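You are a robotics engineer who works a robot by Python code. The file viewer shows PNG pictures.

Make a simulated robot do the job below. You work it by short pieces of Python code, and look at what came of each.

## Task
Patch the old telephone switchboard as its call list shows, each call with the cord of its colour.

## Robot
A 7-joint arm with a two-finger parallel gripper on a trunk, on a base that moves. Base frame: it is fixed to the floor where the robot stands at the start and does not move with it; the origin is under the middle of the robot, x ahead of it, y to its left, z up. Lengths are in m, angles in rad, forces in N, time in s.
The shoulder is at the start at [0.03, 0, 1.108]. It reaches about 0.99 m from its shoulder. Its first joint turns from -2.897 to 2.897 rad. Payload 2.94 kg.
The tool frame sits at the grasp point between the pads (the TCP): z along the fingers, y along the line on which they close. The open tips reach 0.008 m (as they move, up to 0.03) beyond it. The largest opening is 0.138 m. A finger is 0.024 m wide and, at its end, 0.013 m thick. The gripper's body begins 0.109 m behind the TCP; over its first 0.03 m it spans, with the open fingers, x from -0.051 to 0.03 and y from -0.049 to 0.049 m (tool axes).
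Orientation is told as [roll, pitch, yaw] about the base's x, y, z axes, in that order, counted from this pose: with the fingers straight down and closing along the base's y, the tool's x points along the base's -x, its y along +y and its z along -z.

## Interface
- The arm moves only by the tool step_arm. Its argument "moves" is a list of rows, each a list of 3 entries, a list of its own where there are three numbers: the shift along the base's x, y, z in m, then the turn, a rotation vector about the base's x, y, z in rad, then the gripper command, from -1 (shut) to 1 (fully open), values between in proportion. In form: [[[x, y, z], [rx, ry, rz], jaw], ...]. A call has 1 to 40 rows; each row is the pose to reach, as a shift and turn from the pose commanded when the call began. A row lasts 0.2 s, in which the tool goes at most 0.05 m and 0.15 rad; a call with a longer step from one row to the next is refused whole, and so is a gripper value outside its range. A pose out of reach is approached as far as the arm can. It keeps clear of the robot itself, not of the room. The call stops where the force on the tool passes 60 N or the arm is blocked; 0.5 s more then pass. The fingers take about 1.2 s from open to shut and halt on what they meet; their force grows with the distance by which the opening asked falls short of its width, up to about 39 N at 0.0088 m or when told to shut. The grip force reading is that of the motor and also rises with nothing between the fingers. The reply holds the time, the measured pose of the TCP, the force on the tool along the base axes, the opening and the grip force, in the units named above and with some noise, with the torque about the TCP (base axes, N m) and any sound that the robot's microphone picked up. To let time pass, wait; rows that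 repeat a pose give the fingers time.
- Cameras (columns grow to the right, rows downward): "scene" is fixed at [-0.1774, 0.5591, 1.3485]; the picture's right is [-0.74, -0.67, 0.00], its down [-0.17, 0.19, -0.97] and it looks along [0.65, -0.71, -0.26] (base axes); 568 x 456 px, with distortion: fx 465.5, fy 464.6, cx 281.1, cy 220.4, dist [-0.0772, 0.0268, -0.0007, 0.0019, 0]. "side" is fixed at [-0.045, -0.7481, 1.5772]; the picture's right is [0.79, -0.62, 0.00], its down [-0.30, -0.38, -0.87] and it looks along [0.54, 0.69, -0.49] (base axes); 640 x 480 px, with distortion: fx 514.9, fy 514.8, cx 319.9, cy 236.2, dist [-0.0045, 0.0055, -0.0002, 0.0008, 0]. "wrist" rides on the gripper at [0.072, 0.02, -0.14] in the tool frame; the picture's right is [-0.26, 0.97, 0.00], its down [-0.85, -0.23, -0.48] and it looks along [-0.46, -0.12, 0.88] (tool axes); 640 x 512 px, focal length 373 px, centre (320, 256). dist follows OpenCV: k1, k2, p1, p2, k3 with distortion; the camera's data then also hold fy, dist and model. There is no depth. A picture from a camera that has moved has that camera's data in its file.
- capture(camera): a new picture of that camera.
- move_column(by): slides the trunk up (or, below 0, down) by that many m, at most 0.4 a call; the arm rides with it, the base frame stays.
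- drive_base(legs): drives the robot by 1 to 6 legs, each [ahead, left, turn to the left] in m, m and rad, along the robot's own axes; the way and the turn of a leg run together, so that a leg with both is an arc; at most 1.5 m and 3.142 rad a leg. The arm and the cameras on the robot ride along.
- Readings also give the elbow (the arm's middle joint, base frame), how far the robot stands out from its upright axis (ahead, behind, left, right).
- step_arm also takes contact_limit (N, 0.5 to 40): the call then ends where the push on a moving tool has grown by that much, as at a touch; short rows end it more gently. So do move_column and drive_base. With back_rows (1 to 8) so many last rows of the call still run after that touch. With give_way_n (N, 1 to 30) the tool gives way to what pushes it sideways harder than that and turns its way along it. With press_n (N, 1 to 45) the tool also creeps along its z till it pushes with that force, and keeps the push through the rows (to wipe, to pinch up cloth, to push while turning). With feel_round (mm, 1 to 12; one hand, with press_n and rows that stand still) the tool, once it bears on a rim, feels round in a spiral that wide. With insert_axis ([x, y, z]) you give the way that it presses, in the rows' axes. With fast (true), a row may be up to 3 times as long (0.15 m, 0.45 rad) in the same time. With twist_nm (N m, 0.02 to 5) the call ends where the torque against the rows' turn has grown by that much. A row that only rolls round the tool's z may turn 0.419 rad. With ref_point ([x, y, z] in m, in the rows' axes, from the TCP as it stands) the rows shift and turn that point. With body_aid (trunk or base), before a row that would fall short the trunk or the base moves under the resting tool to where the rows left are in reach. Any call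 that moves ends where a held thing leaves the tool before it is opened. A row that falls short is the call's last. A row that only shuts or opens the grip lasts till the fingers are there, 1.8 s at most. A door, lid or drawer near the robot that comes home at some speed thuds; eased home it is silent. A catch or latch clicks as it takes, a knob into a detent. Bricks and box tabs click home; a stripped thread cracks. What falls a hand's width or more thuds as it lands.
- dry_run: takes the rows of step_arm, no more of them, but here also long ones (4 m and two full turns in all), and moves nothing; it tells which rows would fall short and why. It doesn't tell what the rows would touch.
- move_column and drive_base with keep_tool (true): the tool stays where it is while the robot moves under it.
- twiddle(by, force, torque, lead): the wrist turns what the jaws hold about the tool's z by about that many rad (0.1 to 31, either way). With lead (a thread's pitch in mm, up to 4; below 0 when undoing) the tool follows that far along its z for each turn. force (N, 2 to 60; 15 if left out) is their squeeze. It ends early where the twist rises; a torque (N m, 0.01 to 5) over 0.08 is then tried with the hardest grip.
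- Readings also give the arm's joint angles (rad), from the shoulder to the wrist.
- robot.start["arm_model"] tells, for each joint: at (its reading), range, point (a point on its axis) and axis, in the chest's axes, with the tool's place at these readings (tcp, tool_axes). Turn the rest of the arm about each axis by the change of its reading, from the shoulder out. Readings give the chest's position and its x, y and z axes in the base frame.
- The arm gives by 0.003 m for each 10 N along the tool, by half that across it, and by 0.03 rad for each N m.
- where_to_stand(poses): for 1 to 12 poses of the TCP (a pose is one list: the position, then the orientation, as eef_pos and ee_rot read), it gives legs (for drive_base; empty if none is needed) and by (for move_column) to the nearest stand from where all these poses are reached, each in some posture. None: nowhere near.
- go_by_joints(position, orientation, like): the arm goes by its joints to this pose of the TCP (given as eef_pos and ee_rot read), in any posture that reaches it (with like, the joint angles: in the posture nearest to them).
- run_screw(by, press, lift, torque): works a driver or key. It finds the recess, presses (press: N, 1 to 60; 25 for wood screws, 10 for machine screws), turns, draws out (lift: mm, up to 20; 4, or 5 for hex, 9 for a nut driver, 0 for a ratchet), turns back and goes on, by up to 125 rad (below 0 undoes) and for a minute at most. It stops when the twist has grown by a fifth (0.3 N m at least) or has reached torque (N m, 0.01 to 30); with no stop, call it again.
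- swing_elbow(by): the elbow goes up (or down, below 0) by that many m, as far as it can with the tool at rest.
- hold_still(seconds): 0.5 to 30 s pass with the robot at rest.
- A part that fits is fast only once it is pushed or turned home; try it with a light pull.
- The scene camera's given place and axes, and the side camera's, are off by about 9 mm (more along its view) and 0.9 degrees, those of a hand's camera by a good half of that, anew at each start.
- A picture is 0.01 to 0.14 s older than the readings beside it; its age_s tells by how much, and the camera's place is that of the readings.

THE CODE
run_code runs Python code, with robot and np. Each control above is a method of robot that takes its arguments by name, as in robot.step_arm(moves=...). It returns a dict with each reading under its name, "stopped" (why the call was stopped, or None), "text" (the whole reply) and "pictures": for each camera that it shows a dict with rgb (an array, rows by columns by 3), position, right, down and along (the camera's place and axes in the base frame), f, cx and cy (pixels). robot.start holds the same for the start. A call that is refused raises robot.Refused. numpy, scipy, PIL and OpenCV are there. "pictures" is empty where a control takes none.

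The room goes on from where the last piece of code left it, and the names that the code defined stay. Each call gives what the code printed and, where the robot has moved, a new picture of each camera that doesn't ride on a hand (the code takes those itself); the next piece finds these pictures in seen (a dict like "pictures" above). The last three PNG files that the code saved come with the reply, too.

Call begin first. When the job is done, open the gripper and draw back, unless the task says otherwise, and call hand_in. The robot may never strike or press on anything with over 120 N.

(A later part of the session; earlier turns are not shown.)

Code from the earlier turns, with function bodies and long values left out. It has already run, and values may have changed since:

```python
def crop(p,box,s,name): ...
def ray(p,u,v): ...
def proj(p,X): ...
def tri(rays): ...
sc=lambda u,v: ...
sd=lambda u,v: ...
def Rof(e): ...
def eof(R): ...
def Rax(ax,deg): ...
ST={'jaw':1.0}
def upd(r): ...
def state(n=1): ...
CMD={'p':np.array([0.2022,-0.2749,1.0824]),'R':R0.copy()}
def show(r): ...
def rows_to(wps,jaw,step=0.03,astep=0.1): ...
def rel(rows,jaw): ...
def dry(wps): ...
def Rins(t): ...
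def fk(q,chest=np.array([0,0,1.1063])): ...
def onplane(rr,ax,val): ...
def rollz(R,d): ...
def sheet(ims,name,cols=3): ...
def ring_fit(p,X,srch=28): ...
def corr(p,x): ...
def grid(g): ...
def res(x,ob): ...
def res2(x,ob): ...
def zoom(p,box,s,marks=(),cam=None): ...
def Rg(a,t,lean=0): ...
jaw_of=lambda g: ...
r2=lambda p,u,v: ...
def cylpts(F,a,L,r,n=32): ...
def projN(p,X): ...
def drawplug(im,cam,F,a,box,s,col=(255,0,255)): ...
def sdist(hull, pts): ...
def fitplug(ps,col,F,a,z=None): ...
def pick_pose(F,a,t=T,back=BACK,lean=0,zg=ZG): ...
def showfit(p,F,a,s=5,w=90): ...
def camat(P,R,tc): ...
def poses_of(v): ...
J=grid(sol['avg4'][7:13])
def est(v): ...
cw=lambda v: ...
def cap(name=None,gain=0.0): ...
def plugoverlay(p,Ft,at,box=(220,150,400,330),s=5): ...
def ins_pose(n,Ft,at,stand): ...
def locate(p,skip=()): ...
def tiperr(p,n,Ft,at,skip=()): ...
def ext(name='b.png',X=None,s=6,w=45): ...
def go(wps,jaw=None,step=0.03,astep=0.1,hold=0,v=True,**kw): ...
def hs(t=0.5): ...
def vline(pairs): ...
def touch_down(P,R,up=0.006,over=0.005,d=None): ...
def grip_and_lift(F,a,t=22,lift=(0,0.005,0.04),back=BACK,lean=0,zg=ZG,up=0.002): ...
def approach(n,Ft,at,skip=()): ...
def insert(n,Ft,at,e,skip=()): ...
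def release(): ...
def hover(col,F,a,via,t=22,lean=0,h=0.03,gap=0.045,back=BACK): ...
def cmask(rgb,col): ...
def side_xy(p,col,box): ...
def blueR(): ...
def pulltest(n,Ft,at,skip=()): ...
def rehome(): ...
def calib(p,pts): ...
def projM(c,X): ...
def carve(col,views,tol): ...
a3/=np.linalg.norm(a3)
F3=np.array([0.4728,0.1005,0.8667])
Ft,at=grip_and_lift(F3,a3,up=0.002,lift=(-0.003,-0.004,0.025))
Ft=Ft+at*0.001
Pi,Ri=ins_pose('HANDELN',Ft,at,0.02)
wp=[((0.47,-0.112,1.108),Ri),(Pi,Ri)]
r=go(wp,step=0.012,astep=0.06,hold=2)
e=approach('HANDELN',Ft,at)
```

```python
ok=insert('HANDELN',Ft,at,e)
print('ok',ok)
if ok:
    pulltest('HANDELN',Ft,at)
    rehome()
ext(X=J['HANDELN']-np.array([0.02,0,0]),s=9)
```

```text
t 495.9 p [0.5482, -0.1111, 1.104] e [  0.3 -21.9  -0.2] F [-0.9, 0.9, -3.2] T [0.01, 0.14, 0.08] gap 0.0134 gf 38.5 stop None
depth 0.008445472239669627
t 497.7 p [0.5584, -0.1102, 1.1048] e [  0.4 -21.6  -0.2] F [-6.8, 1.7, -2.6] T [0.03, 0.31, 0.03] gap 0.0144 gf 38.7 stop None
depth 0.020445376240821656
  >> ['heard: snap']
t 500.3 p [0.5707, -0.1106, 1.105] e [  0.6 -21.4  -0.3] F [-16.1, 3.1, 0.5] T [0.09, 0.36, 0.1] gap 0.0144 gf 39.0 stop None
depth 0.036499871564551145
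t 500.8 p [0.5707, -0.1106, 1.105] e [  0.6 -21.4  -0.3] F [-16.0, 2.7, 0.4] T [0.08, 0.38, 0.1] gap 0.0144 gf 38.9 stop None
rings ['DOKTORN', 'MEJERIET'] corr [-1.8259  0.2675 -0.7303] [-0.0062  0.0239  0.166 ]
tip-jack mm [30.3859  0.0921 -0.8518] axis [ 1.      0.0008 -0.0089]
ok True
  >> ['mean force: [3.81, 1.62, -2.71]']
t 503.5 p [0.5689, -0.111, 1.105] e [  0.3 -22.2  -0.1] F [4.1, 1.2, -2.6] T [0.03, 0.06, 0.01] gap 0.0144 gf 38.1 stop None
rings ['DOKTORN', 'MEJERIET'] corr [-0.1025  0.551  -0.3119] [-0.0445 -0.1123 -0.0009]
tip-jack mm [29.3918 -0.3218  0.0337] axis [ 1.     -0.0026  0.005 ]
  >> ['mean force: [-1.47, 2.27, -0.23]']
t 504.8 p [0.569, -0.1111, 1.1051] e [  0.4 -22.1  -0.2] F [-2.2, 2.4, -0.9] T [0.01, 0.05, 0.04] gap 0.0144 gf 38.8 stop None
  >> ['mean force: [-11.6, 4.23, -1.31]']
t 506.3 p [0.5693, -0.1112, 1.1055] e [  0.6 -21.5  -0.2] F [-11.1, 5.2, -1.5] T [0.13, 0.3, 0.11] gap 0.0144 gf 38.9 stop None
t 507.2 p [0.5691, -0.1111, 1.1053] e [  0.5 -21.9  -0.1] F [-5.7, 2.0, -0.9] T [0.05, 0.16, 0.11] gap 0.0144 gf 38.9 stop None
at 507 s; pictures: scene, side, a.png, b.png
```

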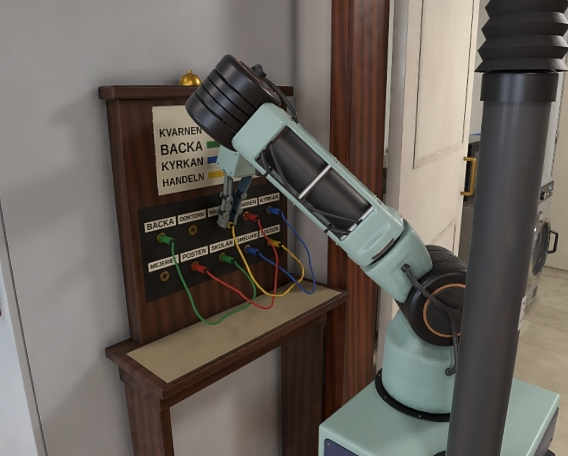

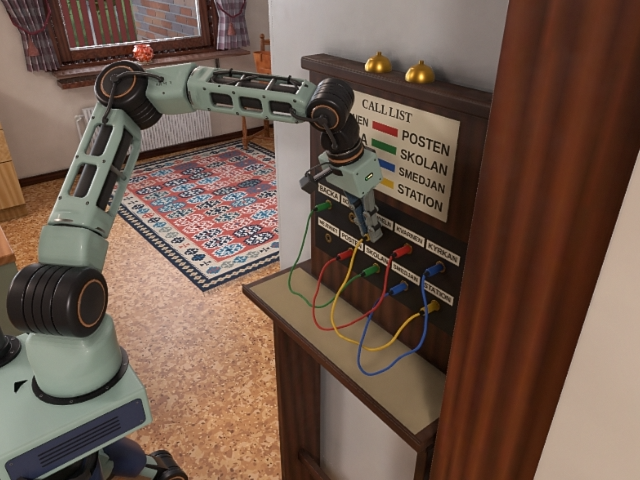

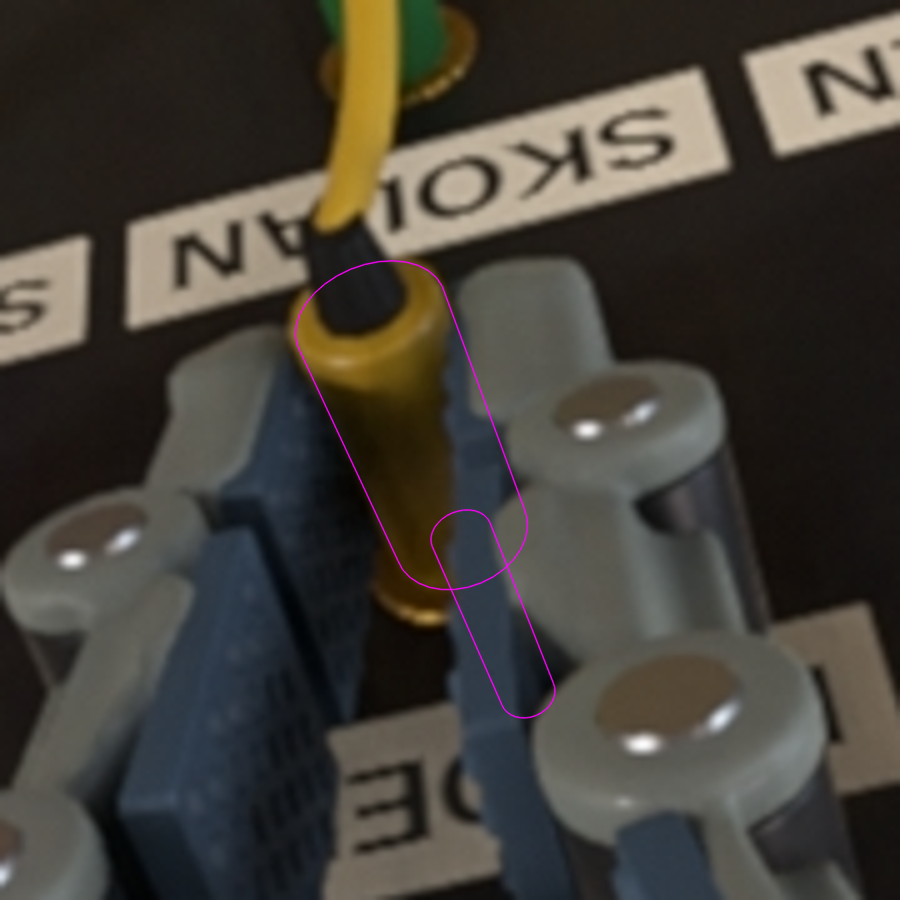

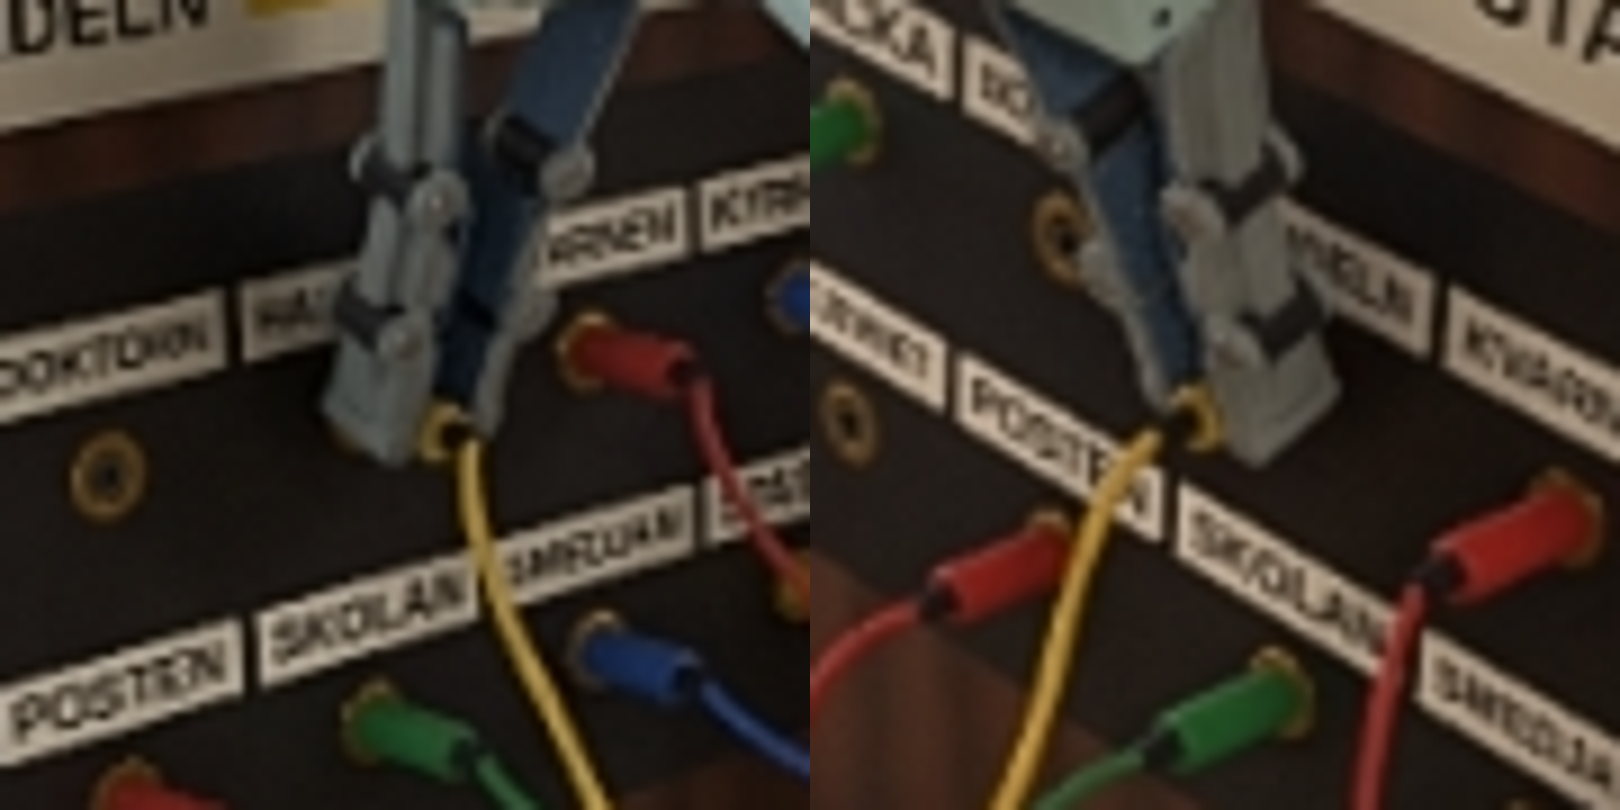

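```python
release()
print(CMD)
print(dry([((0.42,-0.12,1.16),Rg((1,0,0),8))]))
cap('a.png')
```

```text
>> ['mean force: [-0.57, -0.62, -0.21]']
t 511.3 p [0.5104, -0.1114, 1.165] e [ -0.1 -22.2  -0.2] F [-0.6, 0.1, -0.2] T [-0.04, 0.02, 0.02] gap 0.0316 gf 0.0 stop None
{'p': array([ 0.5109, -0.1114,  1.1649]), 'R': array([[-0.9265,  0.0038,  0.3763],
       [ 0.0044,  1.    ,  0.0008],
       [-0.3763,  0.0024, -0.9265]])}
every row is in reach
None
at 511 s; pictures: scene, side, a.png
```

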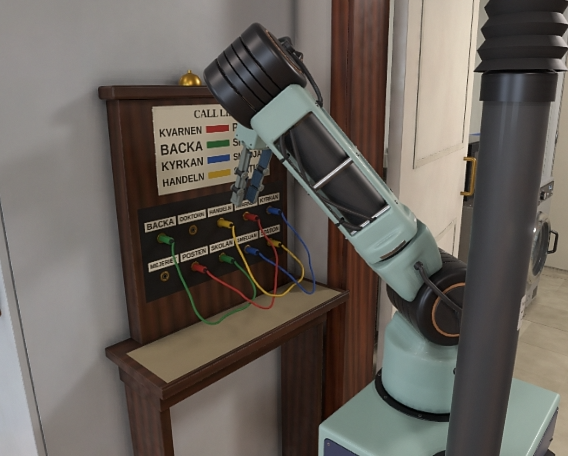

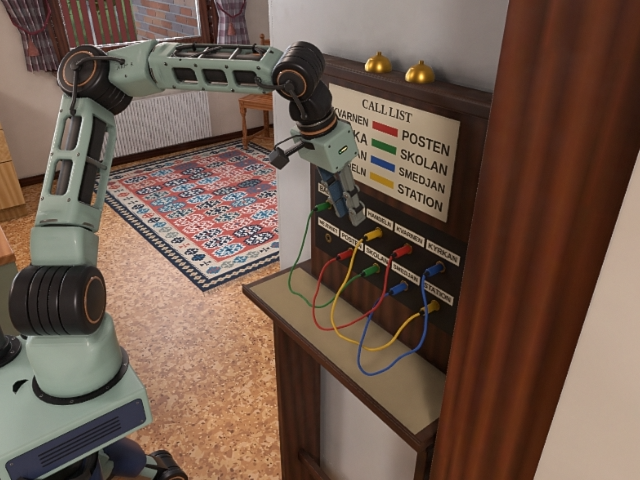

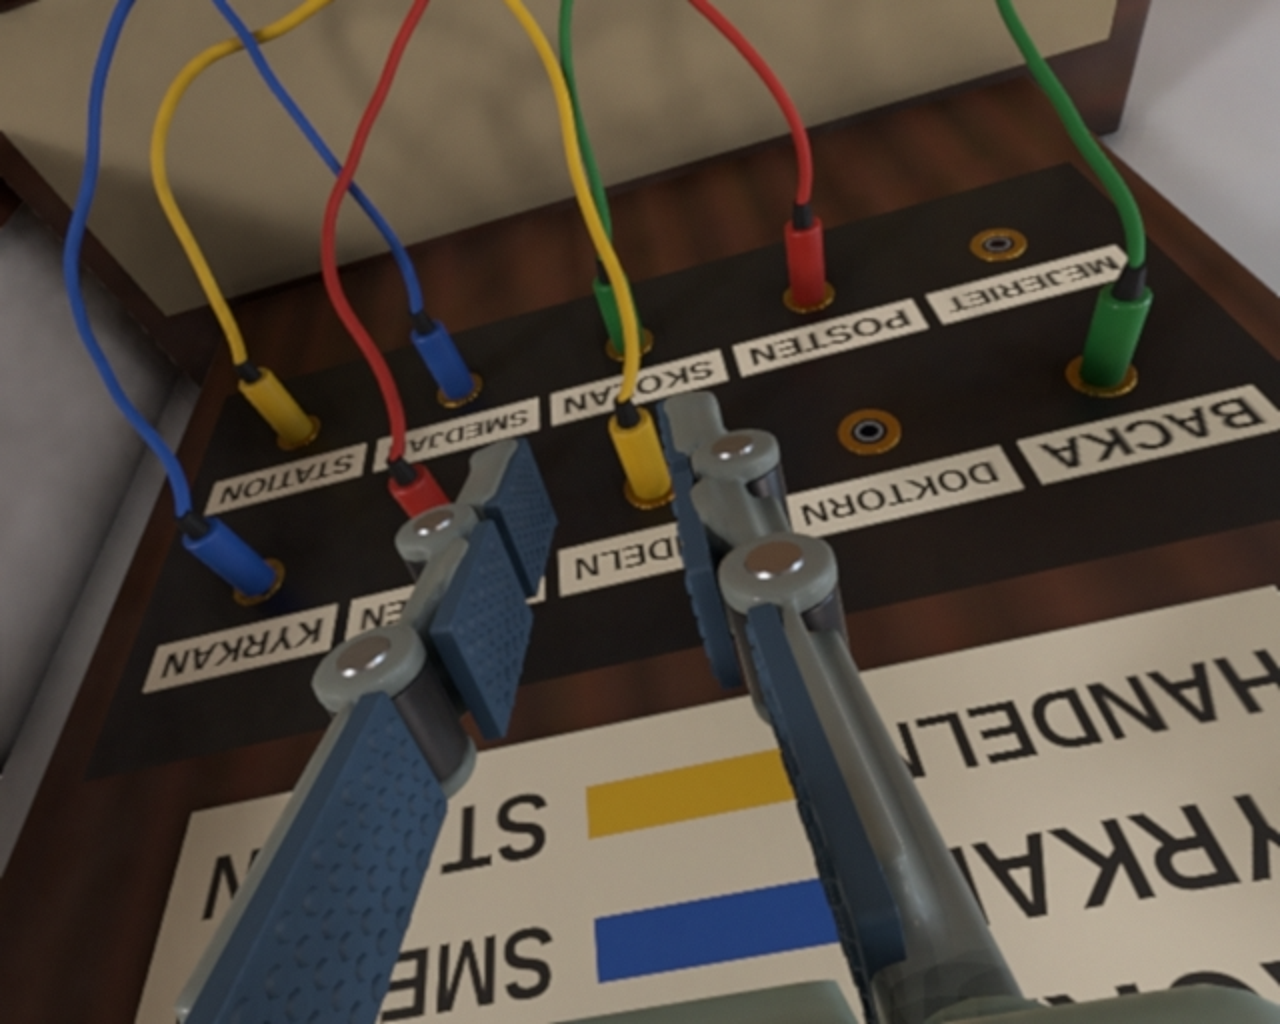

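```python
go([((0.42,-0.12,1.18),Rg((1,0,0),8))],jaw=1,hold=2)
r=robot.hold_still(seconds=4)
print(r['text'])
cap('a.png')
ext(X=(J['HANDELN']+J['SKOLAN'])/2-np.array([0.02,0,0]),s=4)
```

```text
>> ['mean force: [-0.76, -0.17, -0.52]']
t 512.6 p [0.419, -0.1207, 1.179] e [-0.1 -8.  -0.1] F [0.0, 0.4, 0.1] T [-0.03, 0.03, 0.0] gap 0.1377 gf 0.0 stop None
time_s: 516.6
eef_pos: [0.4189, -0.1208, 1.1789]
ee_rot: [-0.001, -0.138, -0.002]
force: [1.2, 0.1, 0.6]
mean force: [-0.01, 0.03, -0.07]
torque: [-0.05, 0.0, -0.04]
finger_gap: 0.1377
grip_force: 0.0
joint angles: [2.185, -0.71, 1.185, 1.763, 0.771, 1.595, -1.025]
elbow: [0.1865, 0.1642, 1.3897]
trunk travel left (down, up): [-0.327, 0.126]
robot x, y, heading: [0.0021, -0.0023, 0.006]
stands out: [0.452, 0.283, 0.283, 0.283]
chest position: [-0.0008, -0.0002, 1.1077]
chest axes: [[1.0, 0.0, 0.0], [0.0, 1.0, 0.0], [0.0, 0.0, 1.0]]
at 517 s; pictures: scene, side, a.png, b.png
```

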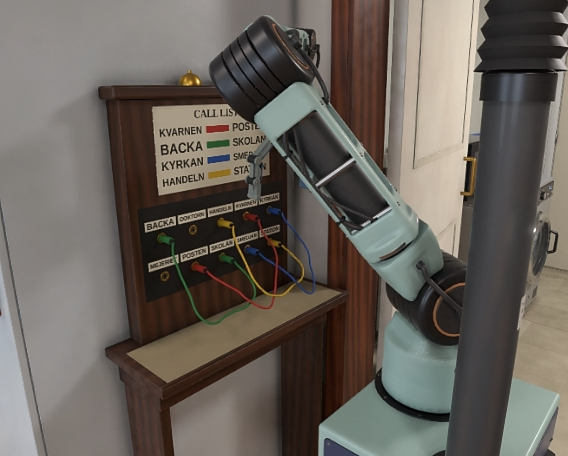

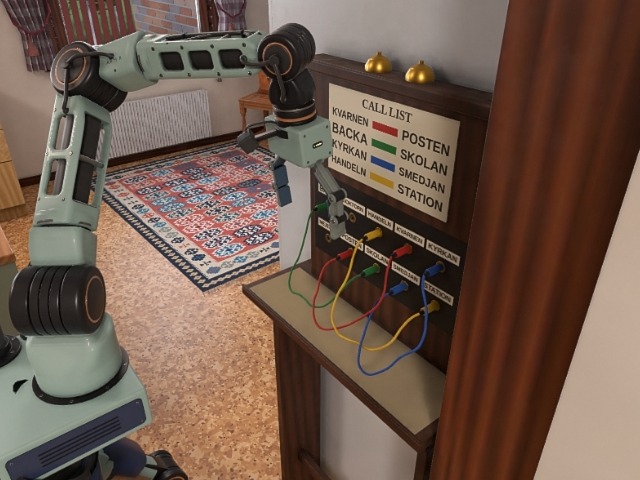

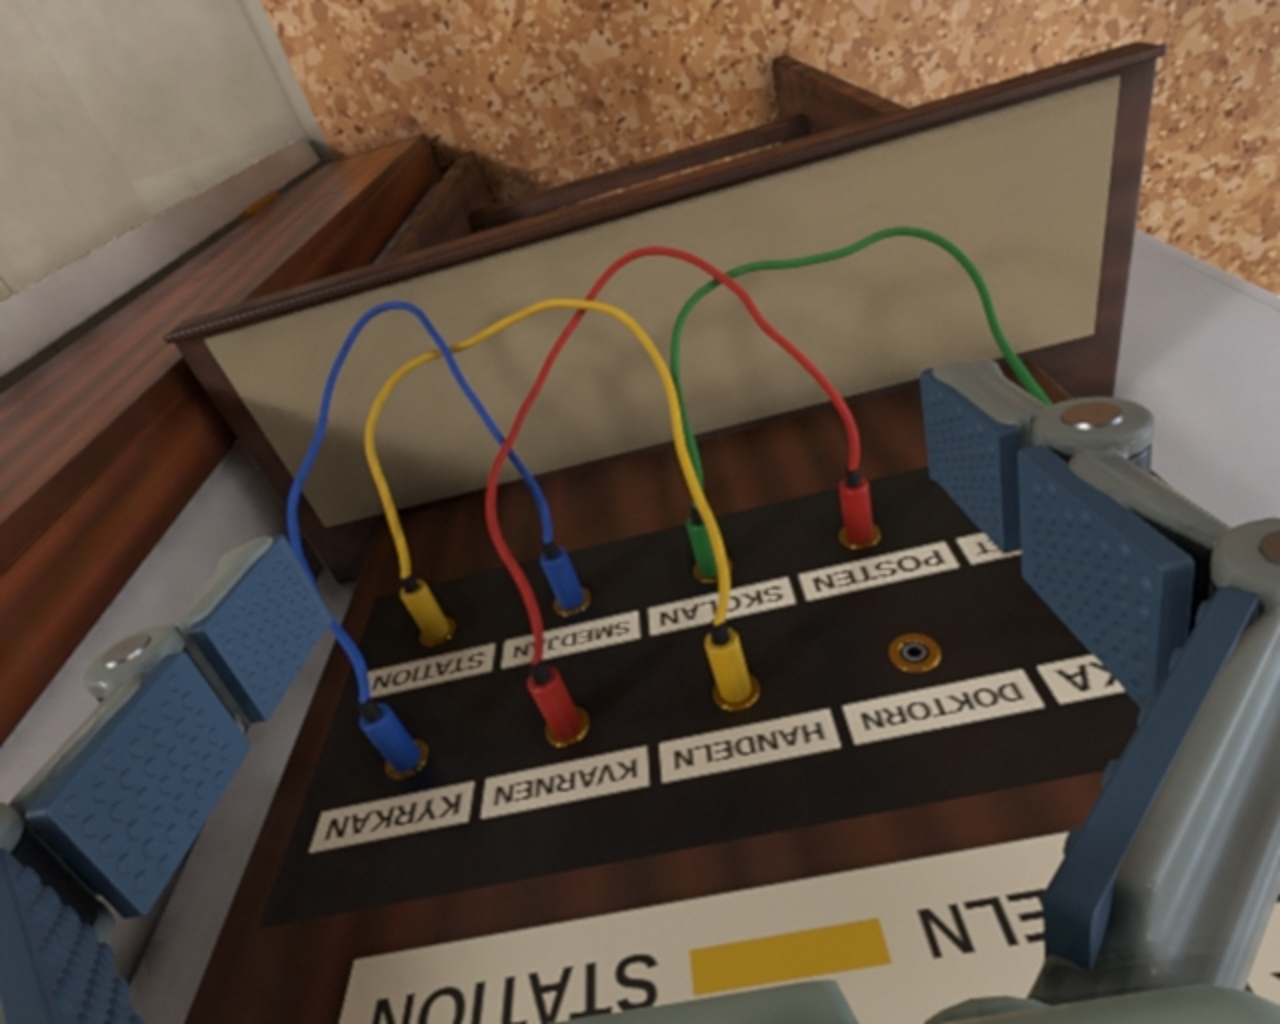

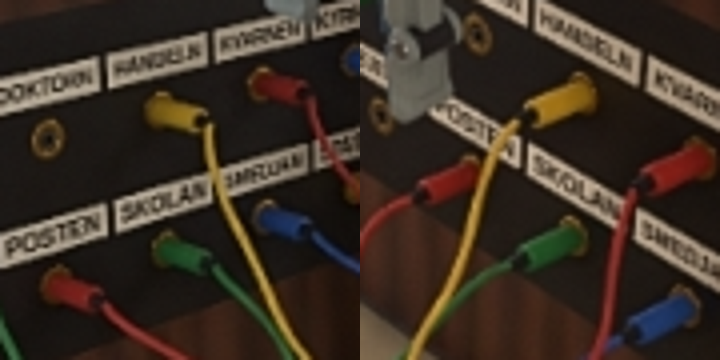

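Request:
hand_in()

```text
Handed in.
```

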